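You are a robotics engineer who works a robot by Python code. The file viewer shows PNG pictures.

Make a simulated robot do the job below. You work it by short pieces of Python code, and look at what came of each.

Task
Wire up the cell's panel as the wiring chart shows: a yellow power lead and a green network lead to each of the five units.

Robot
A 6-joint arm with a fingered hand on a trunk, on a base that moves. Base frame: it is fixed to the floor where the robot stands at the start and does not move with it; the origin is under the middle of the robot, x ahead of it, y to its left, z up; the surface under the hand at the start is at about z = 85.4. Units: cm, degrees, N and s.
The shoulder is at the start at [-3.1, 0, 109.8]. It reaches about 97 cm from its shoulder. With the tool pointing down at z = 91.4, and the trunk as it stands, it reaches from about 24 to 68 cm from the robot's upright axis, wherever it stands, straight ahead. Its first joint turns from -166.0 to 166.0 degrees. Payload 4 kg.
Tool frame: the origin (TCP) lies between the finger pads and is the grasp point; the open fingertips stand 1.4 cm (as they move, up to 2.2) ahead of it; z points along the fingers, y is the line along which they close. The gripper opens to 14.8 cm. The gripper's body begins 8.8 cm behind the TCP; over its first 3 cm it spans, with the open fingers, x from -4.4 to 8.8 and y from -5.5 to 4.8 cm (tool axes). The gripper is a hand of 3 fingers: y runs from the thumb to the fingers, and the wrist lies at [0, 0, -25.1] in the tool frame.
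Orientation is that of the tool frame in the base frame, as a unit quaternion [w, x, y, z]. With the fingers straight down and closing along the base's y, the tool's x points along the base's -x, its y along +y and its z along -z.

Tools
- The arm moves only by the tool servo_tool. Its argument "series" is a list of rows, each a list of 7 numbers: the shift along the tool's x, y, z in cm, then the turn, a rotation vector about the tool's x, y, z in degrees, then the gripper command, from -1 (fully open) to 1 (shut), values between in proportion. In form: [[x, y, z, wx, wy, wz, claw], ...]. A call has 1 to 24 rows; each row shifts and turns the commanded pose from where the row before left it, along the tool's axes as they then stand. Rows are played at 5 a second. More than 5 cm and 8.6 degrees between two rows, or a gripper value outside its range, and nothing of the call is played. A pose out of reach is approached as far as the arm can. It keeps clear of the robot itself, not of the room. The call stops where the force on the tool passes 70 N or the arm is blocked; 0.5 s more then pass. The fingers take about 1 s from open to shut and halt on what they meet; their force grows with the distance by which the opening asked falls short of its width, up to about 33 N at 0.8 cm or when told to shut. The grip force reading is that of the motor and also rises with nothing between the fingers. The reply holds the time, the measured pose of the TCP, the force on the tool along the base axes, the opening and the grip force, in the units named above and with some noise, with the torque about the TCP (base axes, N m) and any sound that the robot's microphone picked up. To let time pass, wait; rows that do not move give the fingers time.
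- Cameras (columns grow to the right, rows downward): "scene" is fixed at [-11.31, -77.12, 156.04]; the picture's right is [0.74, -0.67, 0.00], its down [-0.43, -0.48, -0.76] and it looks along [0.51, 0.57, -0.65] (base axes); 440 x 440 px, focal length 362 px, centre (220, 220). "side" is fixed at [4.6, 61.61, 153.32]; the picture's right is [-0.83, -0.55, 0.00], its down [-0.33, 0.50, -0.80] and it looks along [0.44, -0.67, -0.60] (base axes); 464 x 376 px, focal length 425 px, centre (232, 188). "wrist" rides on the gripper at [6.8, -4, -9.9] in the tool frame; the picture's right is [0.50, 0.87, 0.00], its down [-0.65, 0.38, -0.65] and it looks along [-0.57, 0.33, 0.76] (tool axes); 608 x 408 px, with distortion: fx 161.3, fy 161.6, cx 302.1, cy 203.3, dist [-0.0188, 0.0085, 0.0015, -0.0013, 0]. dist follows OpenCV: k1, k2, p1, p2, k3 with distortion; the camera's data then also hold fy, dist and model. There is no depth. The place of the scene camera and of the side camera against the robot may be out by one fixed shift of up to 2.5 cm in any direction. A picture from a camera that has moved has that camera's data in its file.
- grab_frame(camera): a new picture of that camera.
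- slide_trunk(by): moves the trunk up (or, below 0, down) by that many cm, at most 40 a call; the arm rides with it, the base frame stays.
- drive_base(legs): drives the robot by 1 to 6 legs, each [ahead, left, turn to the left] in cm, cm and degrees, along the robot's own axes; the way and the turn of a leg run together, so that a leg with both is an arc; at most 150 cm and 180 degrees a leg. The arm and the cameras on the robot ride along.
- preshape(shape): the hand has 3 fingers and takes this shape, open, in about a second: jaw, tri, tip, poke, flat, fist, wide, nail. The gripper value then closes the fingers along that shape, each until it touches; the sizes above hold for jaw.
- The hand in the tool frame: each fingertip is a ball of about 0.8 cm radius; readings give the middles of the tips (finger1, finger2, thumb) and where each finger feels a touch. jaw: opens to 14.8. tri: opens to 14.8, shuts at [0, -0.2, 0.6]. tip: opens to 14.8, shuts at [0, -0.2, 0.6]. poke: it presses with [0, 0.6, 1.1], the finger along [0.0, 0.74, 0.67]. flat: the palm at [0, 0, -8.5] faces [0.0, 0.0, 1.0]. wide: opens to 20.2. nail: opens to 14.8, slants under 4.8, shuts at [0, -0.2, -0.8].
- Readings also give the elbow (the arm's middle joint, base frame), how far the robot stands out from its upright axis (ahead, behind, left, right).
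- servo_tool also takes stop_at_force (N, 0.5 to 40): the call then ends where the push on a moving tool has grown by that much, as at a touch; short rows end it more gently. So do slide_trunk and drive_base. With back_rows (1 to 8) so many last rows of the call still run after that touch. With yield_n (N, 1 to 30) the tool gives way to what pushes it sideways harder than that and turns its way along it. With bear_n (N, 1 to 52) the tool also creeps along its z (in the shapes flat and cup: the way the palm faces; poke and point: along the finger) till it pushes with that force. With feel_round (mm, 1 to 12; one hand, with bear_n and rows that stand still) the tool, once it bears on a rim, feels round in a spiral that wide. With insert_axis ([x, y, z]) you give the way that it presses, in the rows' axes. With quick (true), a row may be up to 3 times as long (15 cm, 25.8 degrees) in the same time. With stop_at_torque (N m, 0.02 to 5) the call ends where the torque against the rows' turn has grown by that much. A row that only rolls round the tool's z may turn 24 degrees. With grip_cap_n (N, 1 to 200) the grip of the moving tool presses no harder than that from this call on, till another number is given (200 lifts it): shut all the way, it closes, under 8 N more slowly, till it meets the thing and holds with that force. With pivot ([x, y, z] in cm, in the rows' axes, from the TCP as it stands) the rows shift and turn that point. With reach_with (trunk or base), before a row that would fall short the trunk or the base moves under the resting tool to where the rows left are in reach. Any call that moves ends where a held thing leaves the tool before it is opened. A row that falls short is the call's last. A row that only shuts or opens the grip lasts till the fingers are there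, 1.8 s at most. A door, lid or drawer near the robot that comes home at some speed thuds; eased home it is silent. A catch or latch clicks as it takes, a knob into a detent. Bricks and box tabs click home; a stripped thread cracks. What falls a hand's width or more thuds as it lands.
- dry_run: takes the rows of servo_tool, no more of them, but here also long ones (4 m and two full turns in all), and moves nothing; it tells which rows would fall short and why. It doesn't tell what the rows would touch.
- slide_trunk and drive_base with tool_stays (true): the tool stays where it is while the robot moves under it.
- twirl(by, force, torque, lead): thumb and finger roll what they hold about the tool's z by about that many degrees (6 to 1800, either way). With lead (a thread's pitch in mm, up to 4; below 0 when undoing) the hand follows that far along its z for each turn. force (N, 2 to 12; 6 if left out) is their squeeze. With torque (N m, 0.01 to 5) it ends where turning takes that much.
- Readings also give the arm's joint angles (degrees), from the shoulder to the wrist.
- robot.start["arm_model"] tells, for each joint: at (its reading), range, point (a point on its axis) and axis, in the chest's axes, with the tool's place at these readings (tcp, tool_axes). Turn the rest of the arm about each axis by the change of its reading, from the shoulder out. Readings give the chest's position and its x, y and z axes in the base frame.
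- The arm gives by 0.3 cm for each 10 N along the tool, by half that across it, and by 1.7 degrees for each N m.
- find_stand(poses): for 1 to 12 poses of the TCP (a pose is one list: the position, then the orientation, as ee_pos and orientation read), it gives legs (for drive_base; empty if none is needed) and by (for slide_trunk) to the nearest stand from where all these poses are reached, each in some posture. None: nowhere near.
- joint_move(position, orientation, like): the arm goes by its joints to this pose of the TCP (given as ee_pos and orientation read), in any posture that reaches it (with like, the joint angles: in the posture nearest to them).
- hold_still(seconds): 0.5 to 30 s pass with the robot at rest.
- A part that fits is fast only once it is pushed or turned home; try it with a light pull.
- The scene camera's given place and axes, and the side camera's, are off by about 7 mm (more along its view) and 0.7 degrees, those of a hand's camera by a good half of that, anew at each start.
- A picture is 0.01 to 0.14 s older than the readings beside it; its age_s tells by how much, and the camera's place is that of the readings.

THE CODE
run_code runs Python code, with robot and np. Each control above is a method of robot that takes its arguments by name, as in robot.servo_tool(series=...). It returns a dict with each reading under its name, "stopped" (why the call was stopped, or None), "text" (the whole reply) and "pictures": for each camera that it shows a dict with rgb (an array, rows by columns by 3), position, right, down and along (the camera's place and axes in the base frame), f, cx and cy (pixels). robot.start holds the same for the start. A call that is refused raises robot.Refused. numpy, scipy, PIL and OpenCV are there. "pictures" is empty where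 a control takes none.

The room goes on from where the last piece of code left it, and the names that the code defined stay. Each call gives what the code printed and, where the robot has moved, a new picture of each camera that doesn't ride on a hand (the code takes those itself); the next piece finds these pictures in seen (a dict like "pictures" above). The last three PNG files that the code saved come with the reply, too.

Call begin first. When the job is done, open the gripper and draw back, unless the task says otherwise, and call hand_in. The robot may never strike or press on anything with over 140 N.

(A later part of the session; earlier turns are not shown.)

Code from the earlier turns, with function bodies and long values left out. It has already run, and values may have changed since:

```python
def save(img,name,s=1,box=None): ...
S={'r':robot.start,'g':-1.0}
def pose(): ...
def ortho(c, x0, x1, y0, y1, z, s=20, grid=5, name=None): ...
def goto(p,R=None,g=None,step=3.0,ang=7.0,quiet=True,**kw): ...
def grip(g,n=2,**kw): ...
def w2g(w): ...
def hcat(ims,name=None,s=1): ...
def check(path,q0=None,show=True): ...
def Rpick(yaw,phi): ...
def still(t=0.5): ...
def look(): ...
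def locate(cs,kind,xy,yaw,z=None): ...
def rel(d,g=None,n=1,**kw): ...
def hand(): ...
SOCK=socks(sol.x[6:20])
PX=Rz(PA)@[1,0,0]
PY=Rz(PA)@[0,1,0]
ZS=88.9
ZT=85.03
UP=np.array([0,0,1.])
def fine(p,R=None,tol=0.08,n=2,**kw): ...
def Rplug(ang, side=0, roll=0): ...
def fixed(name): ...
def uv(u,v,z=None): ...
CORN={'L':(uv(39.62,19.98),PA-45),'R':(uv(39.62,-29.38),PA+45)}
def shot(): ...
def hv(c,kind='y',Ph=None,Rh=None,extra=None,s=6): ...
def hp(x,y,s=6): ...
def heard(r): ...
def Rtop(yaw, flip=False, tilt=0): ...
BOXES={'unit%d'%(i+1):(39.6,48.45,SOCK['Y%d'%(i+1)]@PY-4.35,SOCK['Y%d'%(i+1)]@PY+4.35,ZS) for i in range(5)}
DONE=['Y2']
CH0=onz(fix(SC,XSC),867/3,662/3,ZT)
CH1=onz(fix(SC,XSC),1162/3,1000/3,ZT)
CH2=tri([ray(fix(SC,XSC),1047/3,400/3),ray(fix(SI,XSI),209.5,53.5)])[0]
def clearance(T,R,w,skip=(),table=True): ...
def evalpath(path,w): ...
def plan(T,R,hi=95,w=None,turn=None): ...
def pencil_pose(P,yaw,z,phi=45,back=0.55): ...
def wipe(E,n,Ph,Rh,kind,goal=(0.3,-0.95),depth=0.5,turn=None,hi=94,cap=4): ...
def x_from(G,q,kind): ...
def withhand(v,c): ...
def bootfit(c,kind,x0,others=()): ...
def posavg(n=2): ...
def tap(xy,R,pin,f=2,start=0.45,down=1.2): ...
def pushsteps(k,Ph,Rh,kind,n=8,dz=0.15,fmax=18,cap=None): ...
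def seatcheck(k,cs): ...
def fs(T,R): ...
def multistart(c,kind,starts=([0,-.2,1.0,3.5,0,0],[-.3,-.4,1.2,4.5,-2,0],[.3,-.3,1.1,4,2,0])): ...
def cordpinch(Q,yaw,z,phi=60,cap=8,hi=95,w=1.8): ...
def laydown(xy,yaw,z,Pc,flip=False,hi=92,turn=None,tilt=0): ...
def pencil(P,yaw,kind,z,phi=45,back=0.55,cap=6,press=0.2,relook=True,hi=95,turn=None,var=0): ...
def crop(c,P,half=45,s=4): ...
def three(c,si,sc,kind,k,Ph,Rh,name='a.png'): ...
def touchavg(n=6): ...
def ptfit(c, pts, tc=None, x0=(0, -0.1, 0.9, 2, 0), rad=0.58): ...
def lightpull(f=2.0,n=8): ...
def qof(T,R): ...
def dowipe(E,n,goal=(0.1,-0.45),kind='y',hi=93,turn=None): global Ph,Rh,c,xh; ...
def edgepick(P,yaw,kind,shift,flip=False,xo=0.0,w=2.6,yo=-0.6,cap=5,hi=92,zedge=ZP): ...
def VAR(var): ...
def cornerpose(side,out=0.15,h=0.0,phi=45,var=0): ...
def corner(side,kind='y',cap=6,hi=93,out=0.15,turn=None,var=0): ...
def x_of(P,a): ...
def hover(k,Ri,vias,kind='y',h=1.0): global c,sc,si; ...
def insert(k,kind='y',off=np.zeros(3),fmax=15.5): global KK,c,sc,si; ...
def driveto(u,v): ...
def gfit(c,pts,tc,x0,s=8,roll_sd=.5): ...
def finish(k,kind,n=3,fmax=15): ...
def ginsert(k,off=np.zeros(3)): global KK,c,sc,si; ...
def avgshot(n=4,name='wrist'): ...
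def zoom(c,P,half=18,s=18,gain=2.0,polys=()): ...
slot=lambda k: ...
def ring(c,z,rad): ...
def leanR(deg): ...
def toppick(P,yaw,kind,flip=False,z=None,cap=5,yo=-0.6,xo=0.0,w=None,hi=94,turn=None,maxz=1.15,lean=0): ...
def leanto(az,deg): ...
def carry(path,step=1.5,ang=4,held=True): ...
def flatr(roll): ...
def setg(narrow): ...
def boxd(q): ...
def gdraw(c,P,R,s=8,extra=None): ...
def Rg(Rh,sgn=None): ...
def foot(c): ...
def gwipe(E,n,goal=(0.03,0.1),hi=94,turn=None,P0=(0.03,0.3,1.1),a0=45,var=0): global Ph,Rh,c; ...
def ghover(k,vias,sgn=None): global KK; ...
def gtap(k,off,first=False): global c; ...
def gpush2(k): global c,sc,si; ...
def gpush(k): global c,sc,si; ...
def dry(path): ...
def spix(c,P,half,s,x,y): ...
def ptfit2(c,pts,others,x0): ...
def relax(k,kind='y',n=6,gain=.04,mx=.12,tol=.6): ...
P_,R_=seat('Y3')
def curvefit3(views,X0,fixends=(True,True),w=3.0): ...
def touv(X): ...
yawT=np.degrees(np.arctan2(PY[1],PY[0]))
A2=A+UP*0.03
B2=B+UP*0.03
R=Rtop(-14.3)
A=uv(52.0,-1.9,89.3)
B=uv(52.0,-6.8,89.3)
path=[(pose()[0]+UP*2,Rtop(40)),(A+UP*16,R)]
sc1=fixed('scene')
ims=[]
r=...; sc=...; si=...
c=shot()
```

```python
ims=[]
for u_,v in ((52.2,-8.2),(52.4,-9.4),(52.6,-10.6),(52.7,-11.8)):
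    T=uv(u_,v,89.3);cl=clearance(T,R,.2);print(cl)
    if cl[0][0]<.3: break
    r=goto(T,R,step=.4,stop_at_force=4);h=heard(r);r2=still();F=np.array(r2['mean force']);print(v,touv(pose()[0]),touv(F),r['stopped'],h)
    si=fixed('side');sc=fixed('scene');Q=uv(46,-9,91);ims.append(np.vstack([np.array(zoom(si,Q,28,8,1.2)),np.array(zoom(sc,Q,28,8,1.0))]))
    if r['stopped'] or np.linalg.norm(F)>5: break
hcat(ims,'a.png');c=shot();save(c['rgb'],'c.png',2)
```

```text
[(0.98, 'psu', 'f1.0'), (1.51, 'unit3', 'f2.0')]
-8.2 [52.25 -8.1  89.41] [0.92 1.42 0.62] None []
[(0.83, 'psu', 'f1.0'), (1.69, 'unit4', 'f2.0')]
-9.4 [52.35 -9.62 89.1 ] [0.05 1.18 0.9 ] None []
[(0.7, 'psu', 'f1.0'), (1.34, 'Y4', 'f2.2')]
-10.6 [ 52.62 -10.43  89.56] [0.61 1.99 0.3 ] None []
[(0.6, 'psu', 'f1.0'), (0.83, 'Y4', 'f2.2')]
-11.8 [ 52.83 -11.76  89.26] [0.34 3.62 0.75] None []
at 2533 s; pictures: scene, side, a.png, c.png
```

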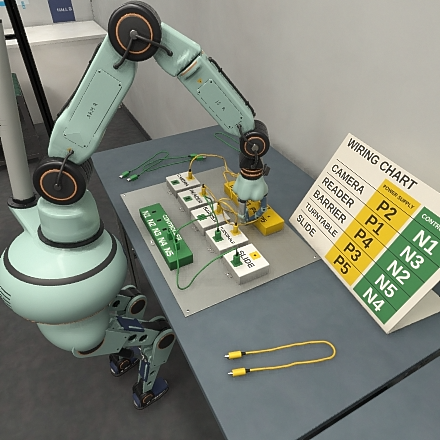

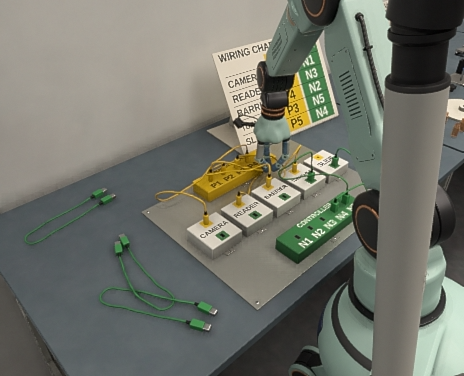

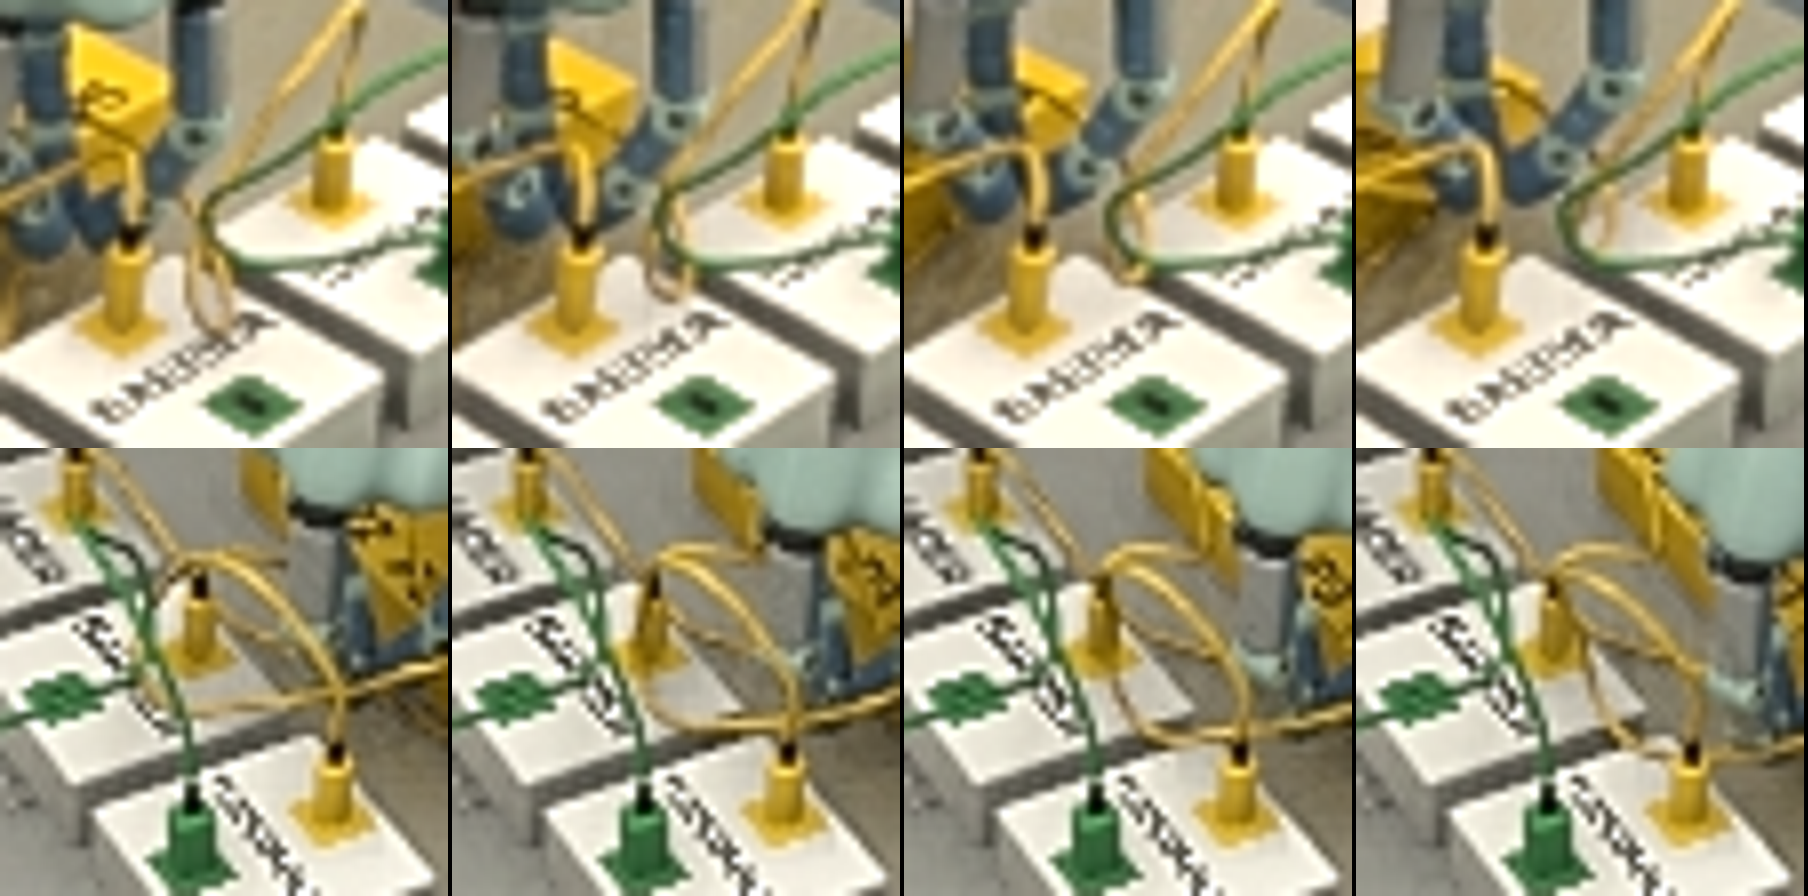

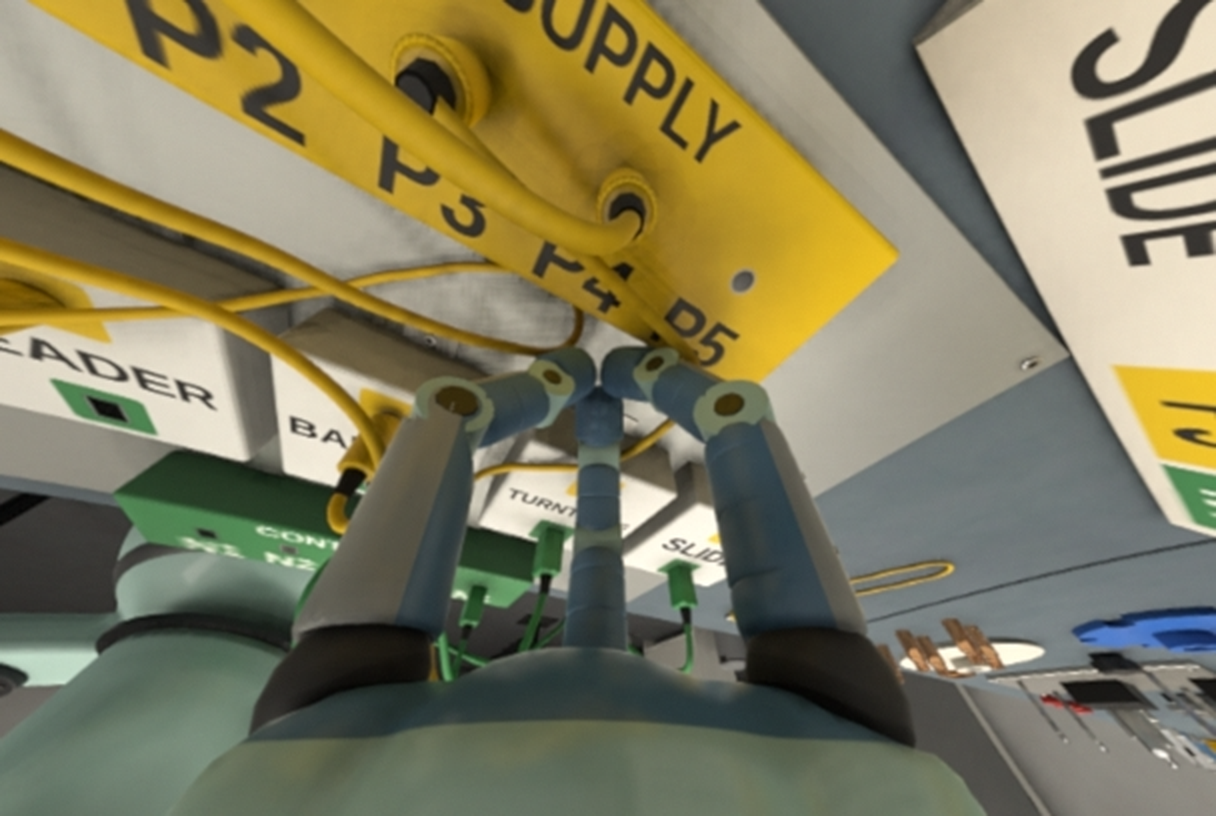

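```python
T=uv(52.0,-11.3,88.4);print(clearance(T,R,.2))
r=goto(T,R,step=.3,stop_at_force=4);still();print(touv(S['r']['mean force']));sc0=fixed('scene')
r=goto(uv(52.0,-8.5,88.8),R,step=.4,stop_at_force=4);sc1=fixed('scene')
r=goto(uv(52.0,-8.5,96),R,step=1,stop_at_force=3,g=w2g(1.5));r=goto(uv(52.0,-8.5,105),R,step=1.5,stop_at_force=3)
c=look();hand();si=fixed('side');sc=fixed('scene')
hcat([zoom(sc0,Q,36,6,1.0),zoom(sc1,Q,36,6,1.0),zoom(sc,Q,36,6,1.0),zoom(si,Q,36,6,1.1)],'a.png');save(c['rgb'],'c.png',2)
```

```text
[(0.09, 'Y4', 'f2.2'), (0.63, 'psu', 'f1.1')]
[0.47 1.   1.28]
tips [[1.38, 0.8, 0.51], [-1.46, 0.77, 0.56], [-0.02, -1.6, 0.64]] w 1.46 gf 0.1 F [-0.13, -0.29, -0.24] {} None
at 2546 s; pictures: scene, side, a.png, c.png
```

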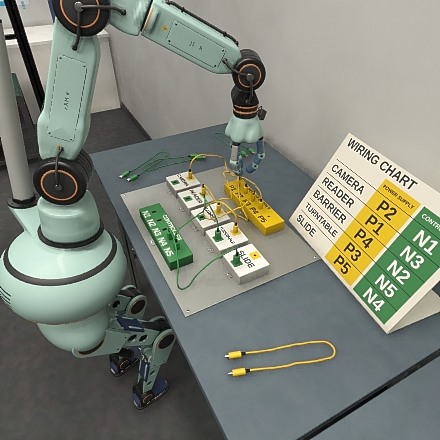

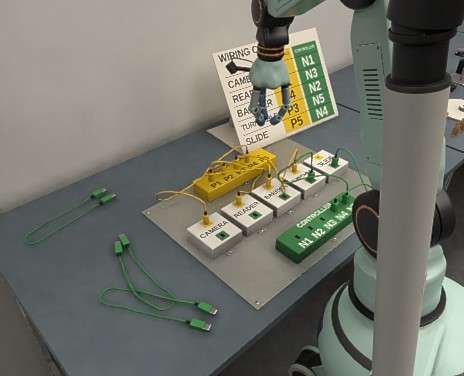

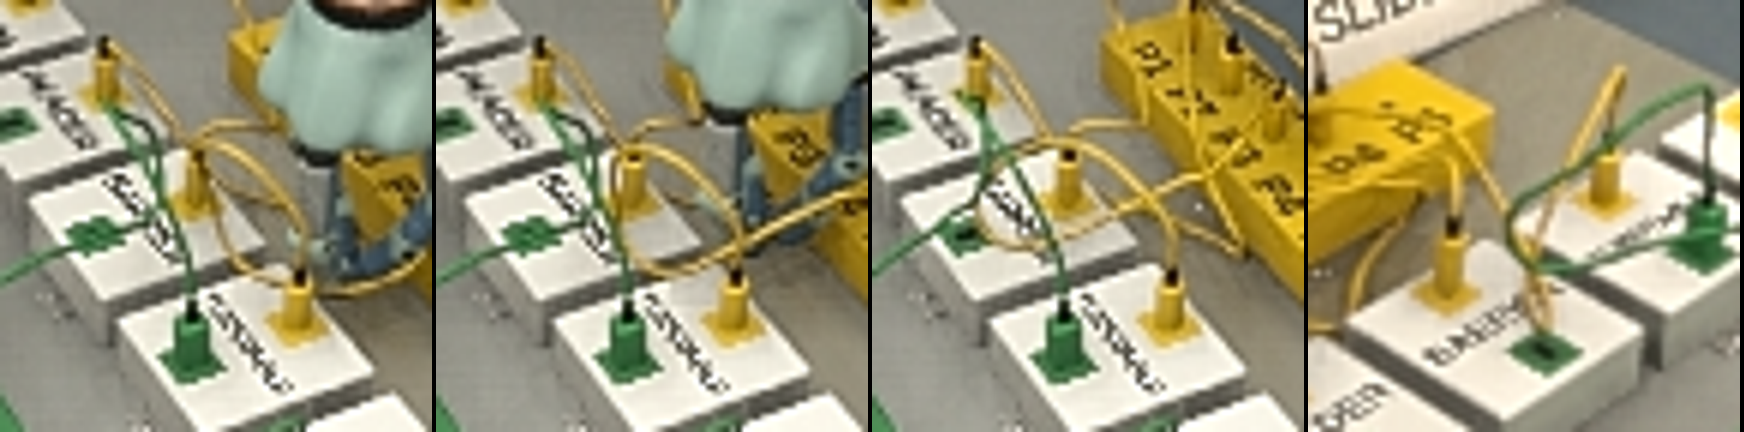

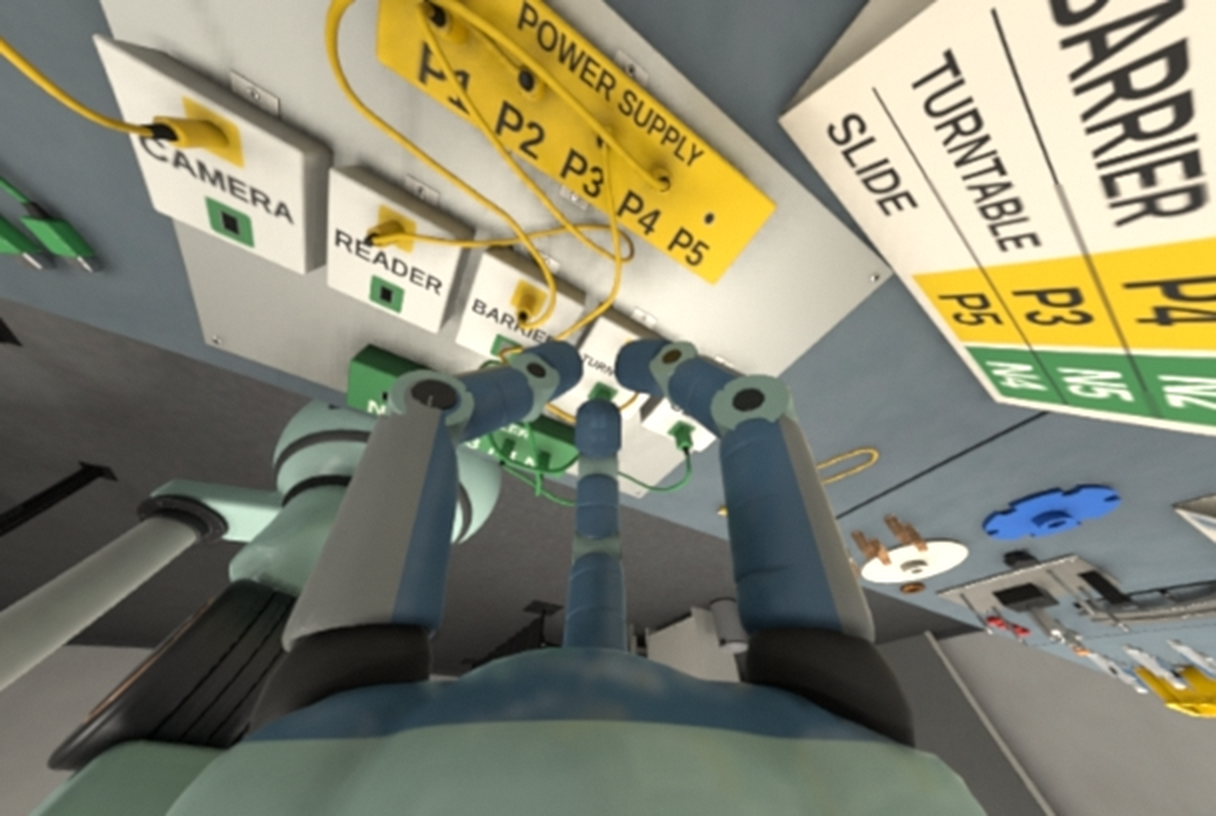

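```python
R=Rtop(66);T=SOCK['Y3']+UP*(0.4+2.6+0.85+0.6)-R@[0,-.05,0]
print(check([(T+UP*12,R),(T,R)]));goto(T+UP*12,R,g=w2g(3.0),step=2,ang=6)
r=goto(T+UP*2.5,R,step=1.2,stop_at_force=3);c1=look();fine(T,R,step=.5,n=1,stop_at_force=2.5);c=look();hand();si=fixed('side');sc=fixed('scene')
hcat(seatcheck('Y3',[c1,c,si,sc]),'a.png');save(c['rgb'],'c.png',2)
```

```text
[ 44.3 -16.2 105.3] [ 32.  -3.   0. 115.   6.  60. -11.] margin 32 err 0.00 j6min 60
[ 44.3 -16.2  93.3] [ 30.   7.   0. 125.   8.  40. -12.] margin 22 err 0.00 j6min 40
True
tips [[1.95, 1.07, 0.6], [-2.02, 1.16, 0.57], [0.07, -2.35, 0.59]] w 2.93 gf 0.1 F [0.04, -0.03, 0.23] {} None
at 2556 s; pictures: scene, side, a.png, c.png
```

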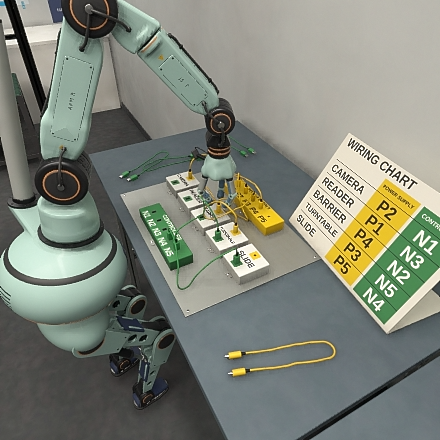

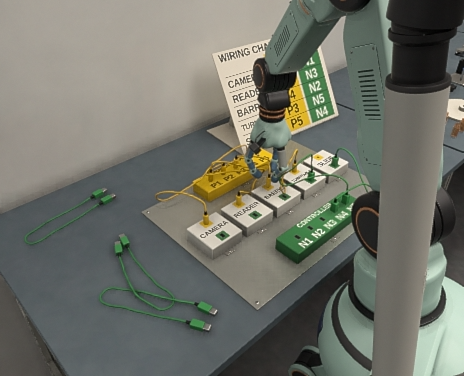

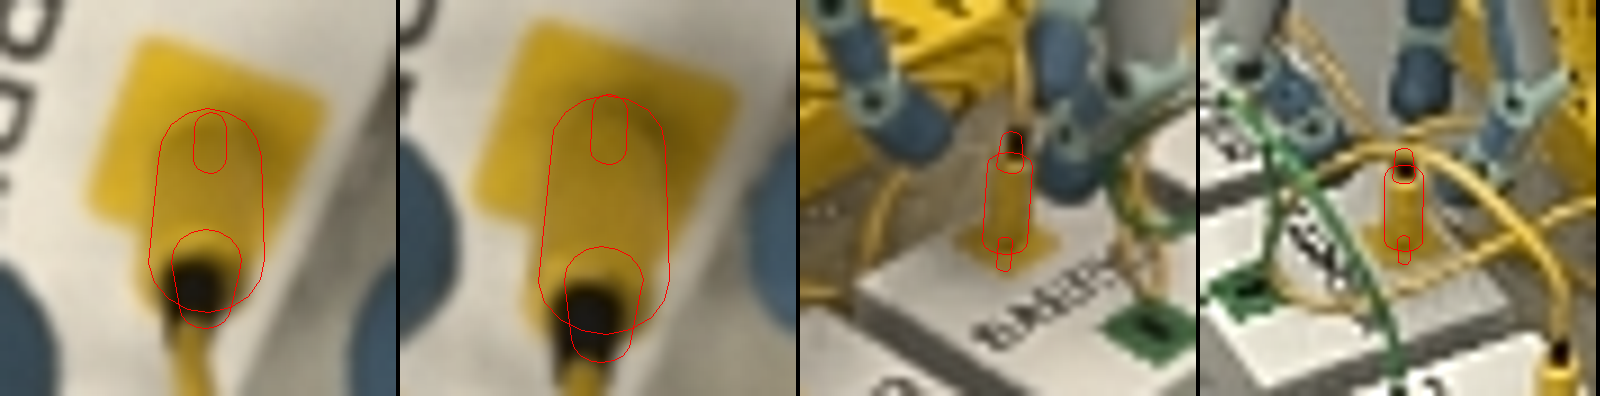

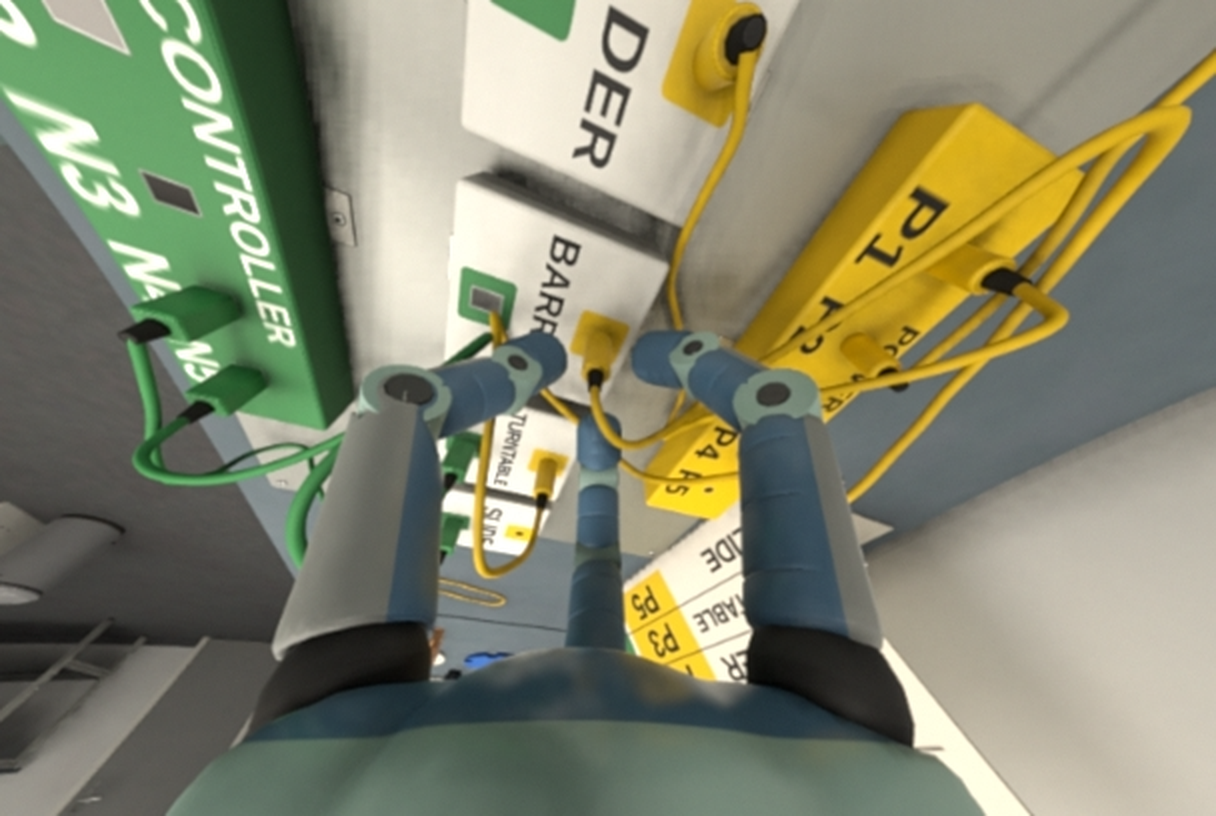

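```python
rel(-UP*.25-PX*.08);grip(1,3,grip_cap_n=6);still();hand()
p,R=pose();Ph=R.T@(SOCK['Y3']+UP*(1.3+.35)-p);a=R.T@-UP;Rh=Rplug(0,0);print(Ph,a)
h=pushsteps('Y3',Ph,Rh,'y',n=9,dz=.18,fmax=15.5,cap=10);print(h)
if h and 'snap' in h[0]:
    c,si,sc=finish('Y3','y')
else:
    c=shot();si=fixed('side');sc=fixed('scene');hand();hcat(seatcheck('Y3',[c,si,sc]),'a.png')
save(c['rgb'],'c.png',2)
```

```text
tips [[0.7, 0.4, 0.56], [-1.01, 0.7, 0.72], [0.04, -0.68, 0.56]] w 0.01 gf 4.7 F [-0.67, -0.05, 0.0] {'touch': [[0.1, 0.17, 0.71], [-0.49, 0.26, 0.67], [-0.08, -0.1, 0.66]]} None
[-0.07  0.11  2.6 ] [-0.    0.01  1.  ]
tip [-0.02  0.01 -0.6 ] F [-0.45  0.27  2.03] gf 6.9 tips [ 0.56  0.38  0.58 -1.04  0.68  0.55 -0.12 -0.51  0.61] []
tip [-0.13 -0.1  -0.62] F [-0.12 -0.05  5.24] gf 9.9 tips [ 0.56  0.38  0.58 -1.04  0.68  0.55 -0.12 -0.51  0.61] []
tip [-0.09 -0.09 -0.67] F [0.1  0.14 9.28] gf 10.4 tips [ 0.56  0.38  0.58 -1.04  0.68  0.55 -0.12 -0.51  0.61] []
tip [ 0.09 -0.13 -0.96] F [-0.22  0.2  10.05] gf 10.0 tips [ 0.56  0.38  0.58 -1.04  0.68  0.55 -0.12 -0.51  0.61] ['heard: snap']
['heard: snap']
tip [ 0.06  0.06 -1.14] F [-0.5   0.58 11.91] gf 10.3 tips [ 0.56  0.38  0.58 -1.04  0.68  0.55 -0.12 -0.51  0.61] []
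tip [ 0.05  0.06 -1.17] F [-0.43  1.4  14.83] gf 10.1 tips [ 0.56  0.38  0.58 -1.04  0.68  0.55 -0.12 -0.51  0.61] []
tip [ 0.06  0.09 -1.19] F [-0.8   0.95 18.13] gf 10.2 tips [ 0.61  0.26  0.67 -1.04  0.68  0.55 -0.12 -0.51  0.61] []
pull F [-0.83, 0.58, -3.31] after 6 steps
at 2577 s; pictures: scene, side, a.png, c.png
```

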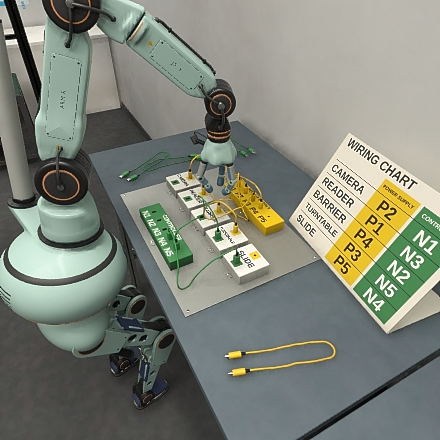

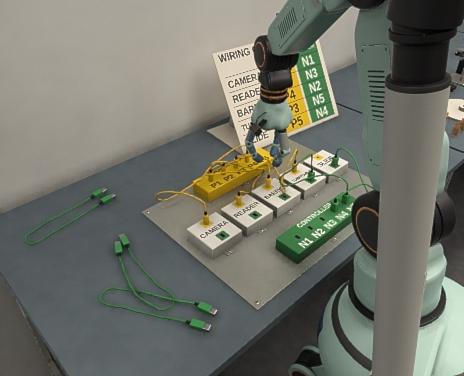

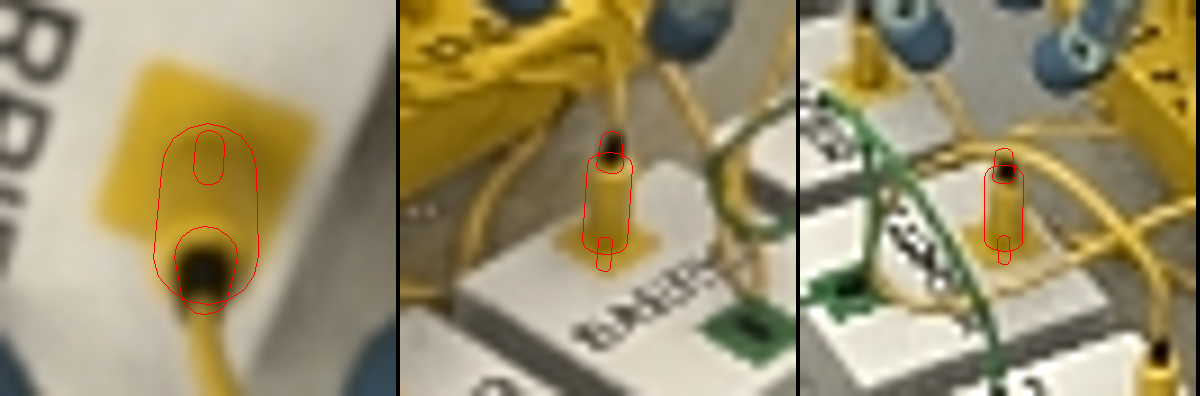

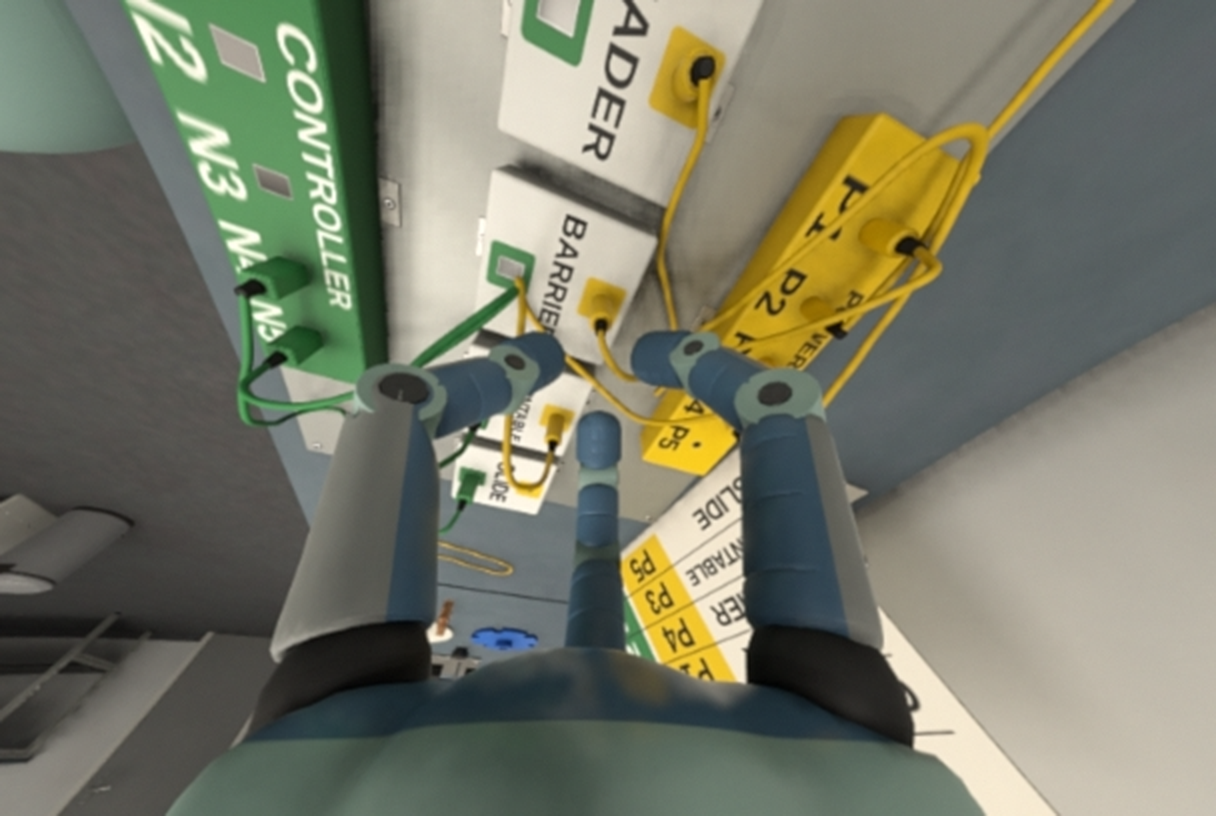

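```python
r=rel(UP*12,None,6,stop_at_force=3);hand()
print(CORN,BOXES,DONE,CH0,CH1,CH2)
sc=avgshot(3,'scene');ortho(sc,5,70,-75,-15,ZT+.5,14,5,'a.png');
```

```text
tips [[2.03, 1.03, 0.65], [-2.0, 1.1, 0.59], [0.04, -2.3, 0.64]] w 3.07 gf 0.0 F [0.3, -0.5, -0.2] {} None
{'L': (array([43.33,  9.57, 88.9 ]), np.float64(-59.29988987051411)), 'R': (array([ 31.14, -38.26,  88.9 ]), np.float64(30.700110129485893)), 'PL': (array([55.47, -6.28, 88.9 ]), np.float64(-59.29988987051411)), 'PR': (array([ 49.38, -30.18,  88.9 ]), np.float64(30.700110129485893)), 'FL': (array([68.02,  5.73, 85.4 ]), -135.0), 'GC': (array([77.76,  4.94, 86.18]), np.float64(81.27245236851293))} {'unit1': (39.6, 48.45, np.float64(11.305528459180737), np.float64(20.005528459180738), 88.9), 'unit2': (39.6, 48.45, np.float64(1.1163698093399264), np.float64(9.816369809339925), 88.9), 'unit3': (39.6, 48.45, np.float64(-9.072788840500888), np.float64(-0.37278884050088923), 88.9), 'unit4': (39.6, 48.45, np.float64(-19.261947490341697), np.float64(-10.561947490341696), 88.9), 'unit5': (39.6, 48.45, np.float64(-29.451106140182517), np.float64(-20.751106140182515), 88.9), 'psu': (55.3, 62.0, -17.05, 7.65, 88.9), 'ctl': (26.3, 32.8, -17.05, 7.65, 88.9), 'panel': (24.3, 64.5, -31.8, 22.35, 85.4), 'wall': (88.7, 120, -150, 200, 300)} ['Y2', 'P1', 'Y1', 'P2', 'P3', 'Y4', 'G5', 'N4', 'G4', 'N5', 'P4', 'Y3'] [ 60.35 -30.4   85.03] [ 46.41 -70.04  85.03] [ 74.61 -35.37 111.24]
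at 2583 s; pictures: scene, side, a.png
```

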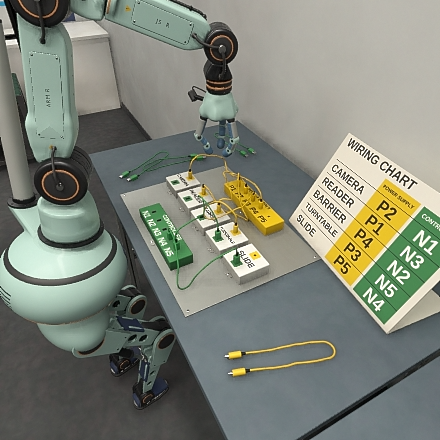

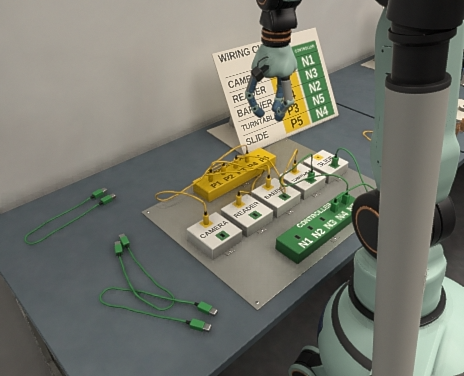

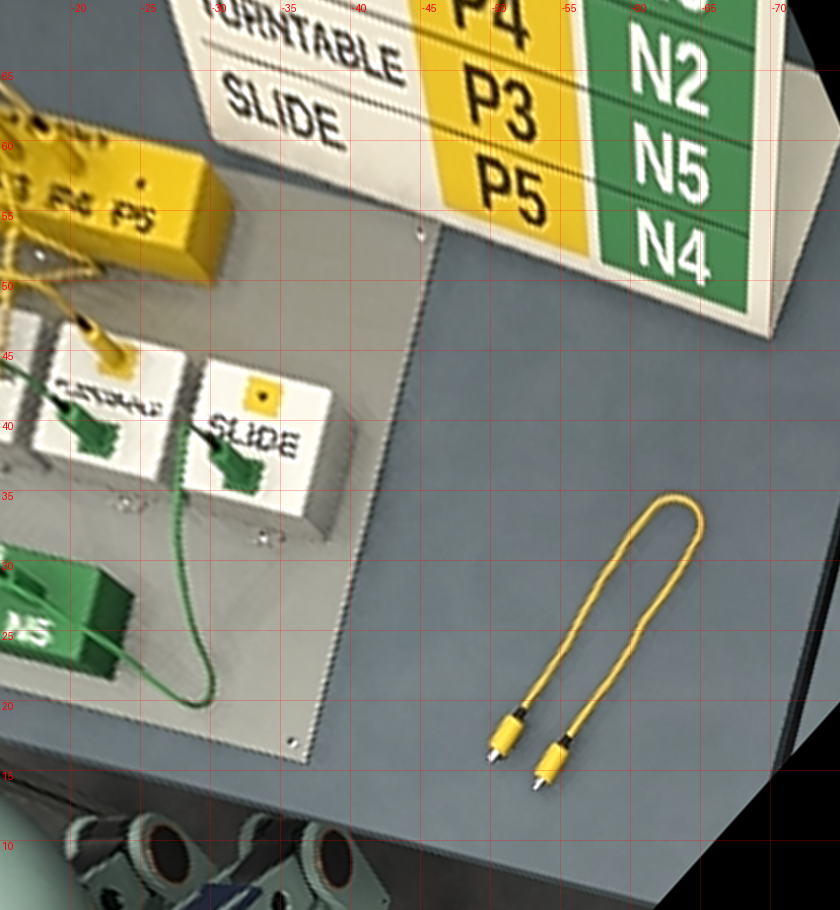

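```python
CORN['R2']=(uv(48.45,BOXES['unit5'][2],ZS),yawT+45)
Pe1,ye1=locate([sc],'y',(17.3,-51.3),149,ZT);Pe2,ye2=locate([sc],'y',(15.3,-54.5),149,ZT)
def withbase(u,v,poses):
    b0=S['r']['robot x, y, heading'];ch={k:S['r'][k] for k in S['r'] if 'chest' in k}
    d=(PX*u+PY*v)-np.array([b0[0],b0[1],0]);out=[]
    for T,R in poses: out.append(qof(np.array(T)-d,R))
    return out
poses=[pencil_pose(Pe1,ye1,ZT),pencil_pose(Pe2,ye2,ZT),(CORN['R2'][0]+UP*1.2,Rpick(120.7,45)),(uv(46.3,-30,ZS+3),Rtop(-14)),(SOCK['Y5']+UP*3.5,Rtop(-14)),(SOCK['P5']+UP*3.5,Rtop(-14))]
for b in ((12.5,6.2),(12,-5),(12,-15),(8,-10),(5,-15)):
    print(b)
    for o in withbase(*b,poses): print('  ',o)
print([clearance(T,R,2.3) for T,R in poses])
```

```text
plug [ 17.5  -51.32  85.63] yaw 149.5 rms 0.206
plug [ 15.52 -54.53  85.63] yaw 149.5 rms 0.191
(12.5, 6.2)
   (array([ 70.,  63.,   0.,  56., -19.,  94., -37.]), np.float64(0.0), 21)
   (array([ 72.,  69.,   0.,  44., -21.,  98., -41.]), np.float64(0.0), 17)
   (array([ 57.,  64.,   0.,  43.,   8., 113.,  -1.]), np.float64(0.0), 2)
   (array([ 59.,  26.,   0., 101.,  11.,  48.,  37.]), np.float64(0.0), 46)
   (array([ 55.,  22.,   0., 107.,  11.,  46.,  42.]), np.float64(0.0), 40)
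   (array([36., 26.,  0., 97.,  7., 50., 63.]), np.float64(0.0), 50)
(12, -5)
   (array([ 63.,  49.,   0.,  84., -16.,  82., -28.]), np.float64(0.0), 33)
   (array([ 66.,  52.,   0.,  78., -17.,  84., -31.]), np.float64(0.0), 31)
   (array([49., 50.,  0., 71., 13., 99.,  4.]), np.float64(0.0), 16)
   (array([ 49.,  17.,   0., 115.,  11.,  42.,  48.]), np.float64(0.0), 32)
   (array([ 43.,  14.,   0., 118.,  10.,  41.,  54.]), np.float64(0.0), 29)
   (array([ 23.,  22.,   0., 102.,   5.,  48.,  77.]), np.float64(0.0), 45)
(12, -15)
   (array([ 56.,  40.,   0., 101., -12.,  74., -21.]), np.float64(0.0), 41)
   (array([ 60.,  42.,   0.,  98., -14.,  75., -23.]), np.float64(0.0), 40)
   (array([41., 42.,  0., 85., 18., 90.,  9.]), np.float64(0.0), 25)
   (array([ 36.,  11.,   0., 123.,   9.,  38.,  61.]), np.float64(0.0), 24)
   (array([ 29.,   8.,   0., 125.,   7.,  38.,  69.]), np.float64(0.0), 22)
   (array([ 12.,  20.,   0., 103.,   3.,  47.,  91.]), np.float64(0.0), 44)
(8, -10)
   (array([ 57.,  47.,   0.,  86., -12.,  82., -23.]), np.float64(0.0), 33)
   (array([ 60.,  49.,   0.,  81., -14.,  84., -26.]), np.float64(0.0), 31)
   (array([43., 50.,  0., 68., 16., 99., 10.]), np.float64(0.0), 16)
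   (array([ 40.,  18.,   0., 112.,   9.,  43.,  57.]), np.float64(0.0), 35)
   (array([ 34.,  15.,   0., 115.,   8.,  42.,  64.]), np.float64(0.0), 32)
   (array([17., 26.,  0., 94.,  4., 51., 84.]), np.float64(0.0), 53)
(5, -15)
   (array([ 51.,  45.,   0.,  88.,  -9.,  83., -19.]), np.float64(0.0), 32)
   (array([ 55.,  47.,   0.,  85., -11.,  84., -22.]), np.float64(0.0), 31)
   (array([38., 50.,  0., 66., 19., 99., 14.]), np.float64(0.0), 16)
   (array([ 33.,  18.,   0., 110.,   8.,  44.,  66.]), np.float64(0.0), 37)
   (array([ 27.,  16.,   0., 112.,   6.,  44.,  73.]), np.float64(0.0), 35)
   (array([12., 30.,  0., 86.,  2., 55., 91.]), np.float64(0.0), 60)
[[(-0.02, 'table', 'f1.0'), (9.78, 'panel', 'f1.2')], [(-0.02, 'table', 'f1.0'), (13.32, 'panel', 'f1.2')], [(0.72, 'unit5', 'f2.0tip'), (2.8, 'panel', 'f1.0tip')], [(1.63, 'unit5', 'f3.0tip'), (3.67, 'G5', 'f3.1')], [(1.95, 'G5', 'f2.0'), (2.13, 'unit5', 'f2.0tip')], [(0.4, 'P4', 'f3.0'), (2.13, 'psu', 'f1.0tip')]]
at 2583 s; pictures: none, as the robot has not moved
```

```python
driveto(11.5,-11);still();print(pose()[0])
ok=pencil(Pe1,ye1,'y',ZT,hi=100);print(ok)
```

```text
base [8.49, -14.19, 0.1] uv 11.73183715107021 -11.65333416069276 None
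[ 39.37 -32.35 109.98]
clear [(9.78, 'panel', 'f1.2'), (11.68, 'unit5', 'cam')]
plug [ 17.19 -51.37  85.63] yaw 148.6 rms 0.123
down [0.96 0.91 2.64] [[1.06, 1.15, 1.43], [-1.12, 1.08, 1.5], None]
tips [[1.08, 0.38, 0.61], [-1.17, 0.5, 0.58], [0.0, -0.84, 0.39]] w 0.75 gf 5.8 F [0.37, -0.63, 0.1] {'touch': [[0.62, 0.55, 0.71], [-0.74, 0.64, 0.57], [-0.08, -0.31, 0.85]]} None
True
at 2603 s; pictures: scene, side, a.png
```

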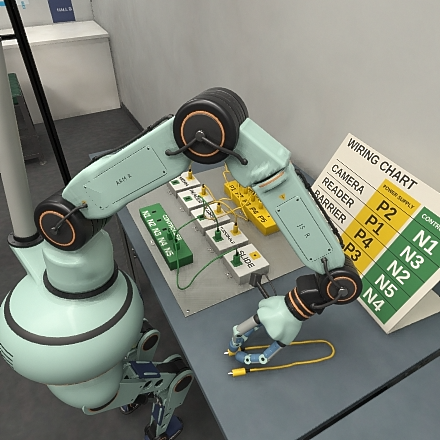

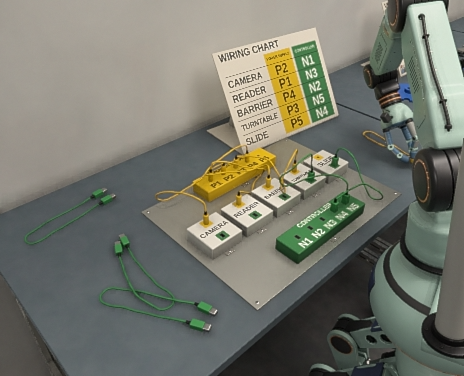

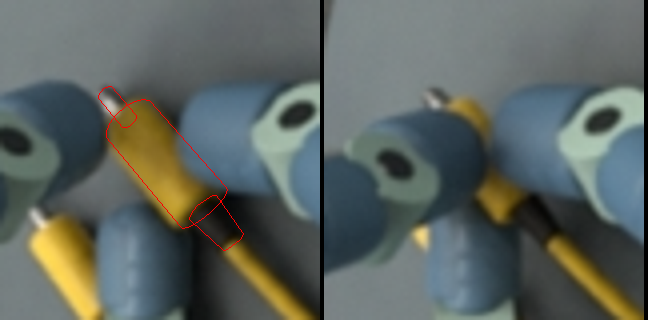

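```python
def lowcarry(pts,z,var=0,h=0.7,step=1.2,ang=3):
    Rv,(low,top)=VAR(var);G=np.array(S['r']['fingertips'])[low].mean(0);path=[]
    for xy,yaw in pts:
        R=Rpick(yaw,45)@Rv;path.append((np.array([xy[0],xy[1],z+.8+h])-R@G,R))
    print(check(path,show=False),[clearance(T,R,.8,table=False)[0] for T,R in path]);return path
path=lowcarry([((19,-50.5),146),((26,-46),133),((34,-45.5),122),((42.2,-45.5),118)],ZT)
ok=carry(path,step=1.2,ang=3);still();hand();c=shot();hv(c,s=5).save('a.png')
```

```text
True [(9.39, 'panel', 'f1.2'), (4.79, 'panel', 'f1.0tip'), (2.54, 'panel', 'f1.0tip'), (0.77, 'panel', 'f1.0tip')]
tips [[1.03, 0.49, 0.65], [-1.33, 0.55, 0.54], [0.08, -0.66, 0.49]] w 0.67 gf 6.2 F [0.08, 0.24, -0.03] {'touch': [[0.61, 0.57, 0.76], [-0.67, 0.61, 0.59], [-0.11, -0.18, 0.87]]} None
at 2610 s; pictures: scene, side, a.png
```

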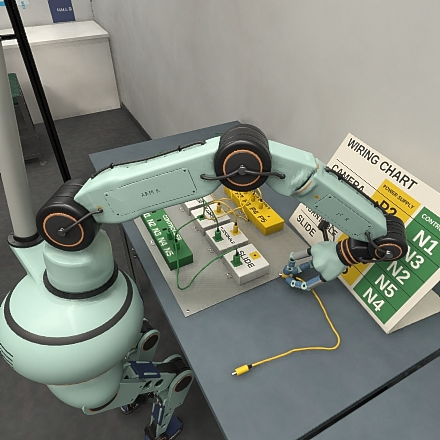

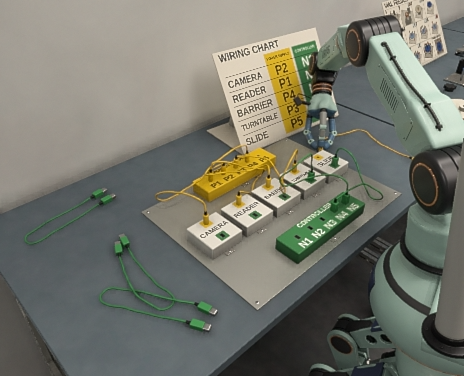

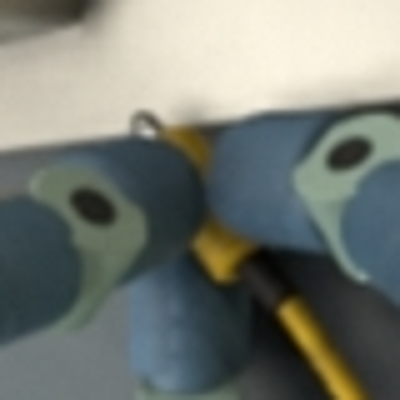

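```python
ok=corner('R2','y',hi=91.5);print(ok);c=S['c']
if ok: Ph,Rh,xh=multistart(c,'y');hcat(S['ims']+[hv(c,'y',Ph,Rh,s=6),hv(c,s=6)],'a.png')
else: hcat(S['ims']+[hv(c,s=6)],'a.png')
```

```text
clear [(0.42, 'unit5', 'f2.0tip'), (2.68, 'panel', 'f1.0tip')]
on corner [-0.19  0.21  0.88]
sunk [0.53 0.31 1.7 ] [None, None, [-0.1, -1.02, 1.1]] [0.4, -4.0, 10.9] None
tips [[1.21, 0.51, 0.46], [-1.28, 0.63, 0.63], [0.07, -1.48, 0.51]] w 1.47 gf 5.3 F [0.32, -1.33, 7.8] {'touch': [[0.49, 0.45, 0.52], [-0.76, 0.32, 0.52], [0.06, -1.02, 0.96]]} None
tips [[1.16, 0.49, 0.48], [-1.23, 0.46, 0.45], [0.06, -1.0, 0.41]] w 1.24 gf 5.8 F [0.14, 0.36, -0.03] {'touch': [[0.61, 0.42, 0.41], [-0.72, 0.4, 0.5], [0.02, -0.55, 0.66]]} None
True
in hand [-0.02 -0.21  1.3  29.16  1.96 -0.  ] rms 0.156 pri [ 1.48  0.79 -0.05 -0.   -0.29  0.1 ] tip [ 0.06 -1.28  3.22]
at 2622 s; pictures: scene, side, a.png
```

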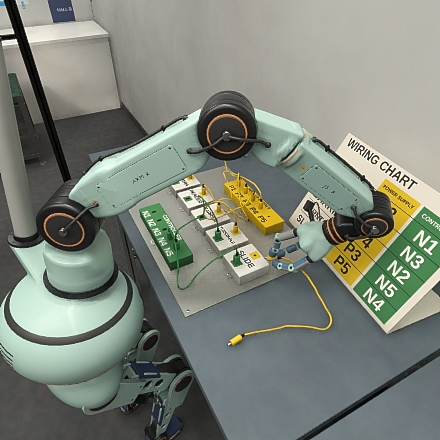

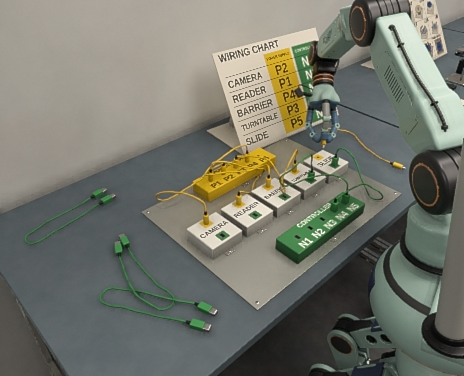

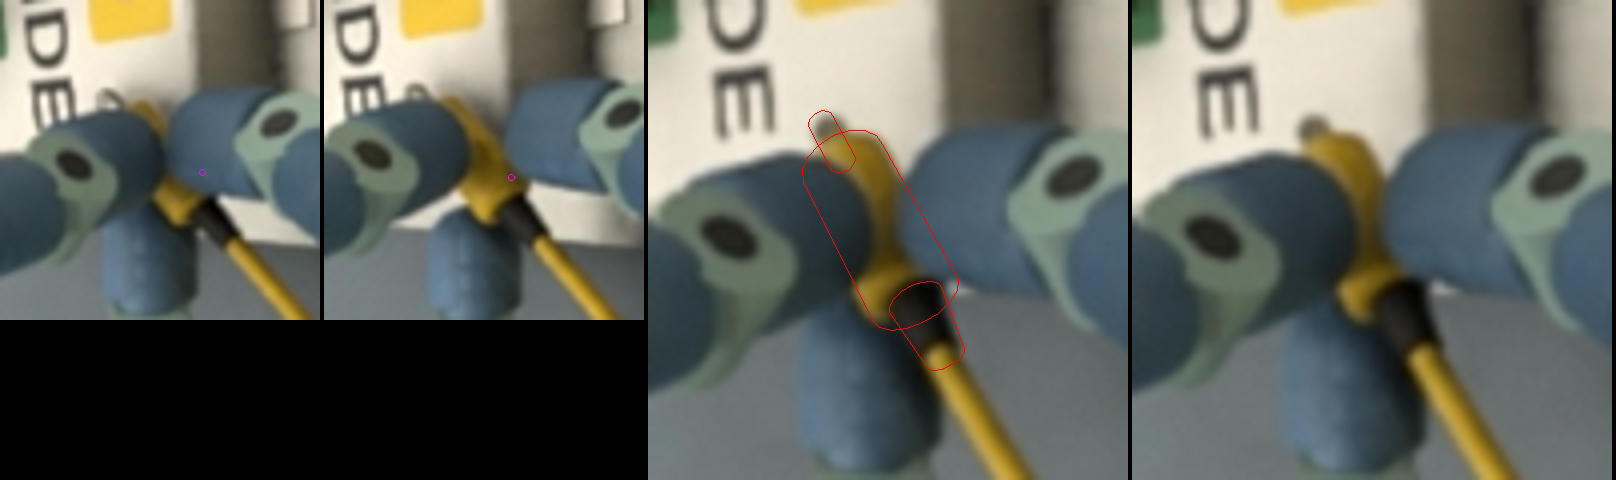

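```python
tc,_=touchavg(2)
Ph,Rh,xh=ptfit(c,[(2.2,hp(180,128),.7),(-1.3,hp(263,293),.7),(-2.3,hp(290,348),.7)],tc,rad=.63)
ok=dowipe(uv(46.6,BOXES['unit5'][2],ZS),PY,goal=(0.1,-0.45),hi=93);print(ok)
```

```text
ptfit [-0.09 -0.18  1.48 24.01 -1.16] res [ 0.09  0.01 -0.02 -0.31  0.33  0.08  1.16  0.83  0.13] tip [-0.13 -1.08  3.49]
wipe dist 0.67 [(1.62, 'unit5', 'f3.0tip'), (5.12, 'G5', 'f2.1')]
tips [[1.22, 0.54, 0.56], [-1.16, 0.62, 0.72], [-0.01, -0.94, 0.35]] w 1.22 gf 4.0 F [0.12, -0.56, -0.09] {'touch': [[0.59, 0.53, 0.59], [-0.64, 0.51, 0.51], None]} None
tips [[1.22, 0.54, 0.56], [-1.19, 0.47, 0.45], [-0.01, -0.94, 0.35]] w 1.3 gf 4.7 F [-0.18, -0.18, -0.37] {'touch': [[0.55, 0.44, 0.51], [-0.67, 0.48, 0.52], [-0.03, -0.37, 0.64]]} None
in hand [ 0.05 -0.12  1.27 25.53  2.77  0.  ] rms 0.154 pri [ 1.7   1.02  0.15  0.   -0.22  0.14] tip [ 0.15 -1.06  3.25]
True
at 2637 s; pictures: scene, side, a.png
```

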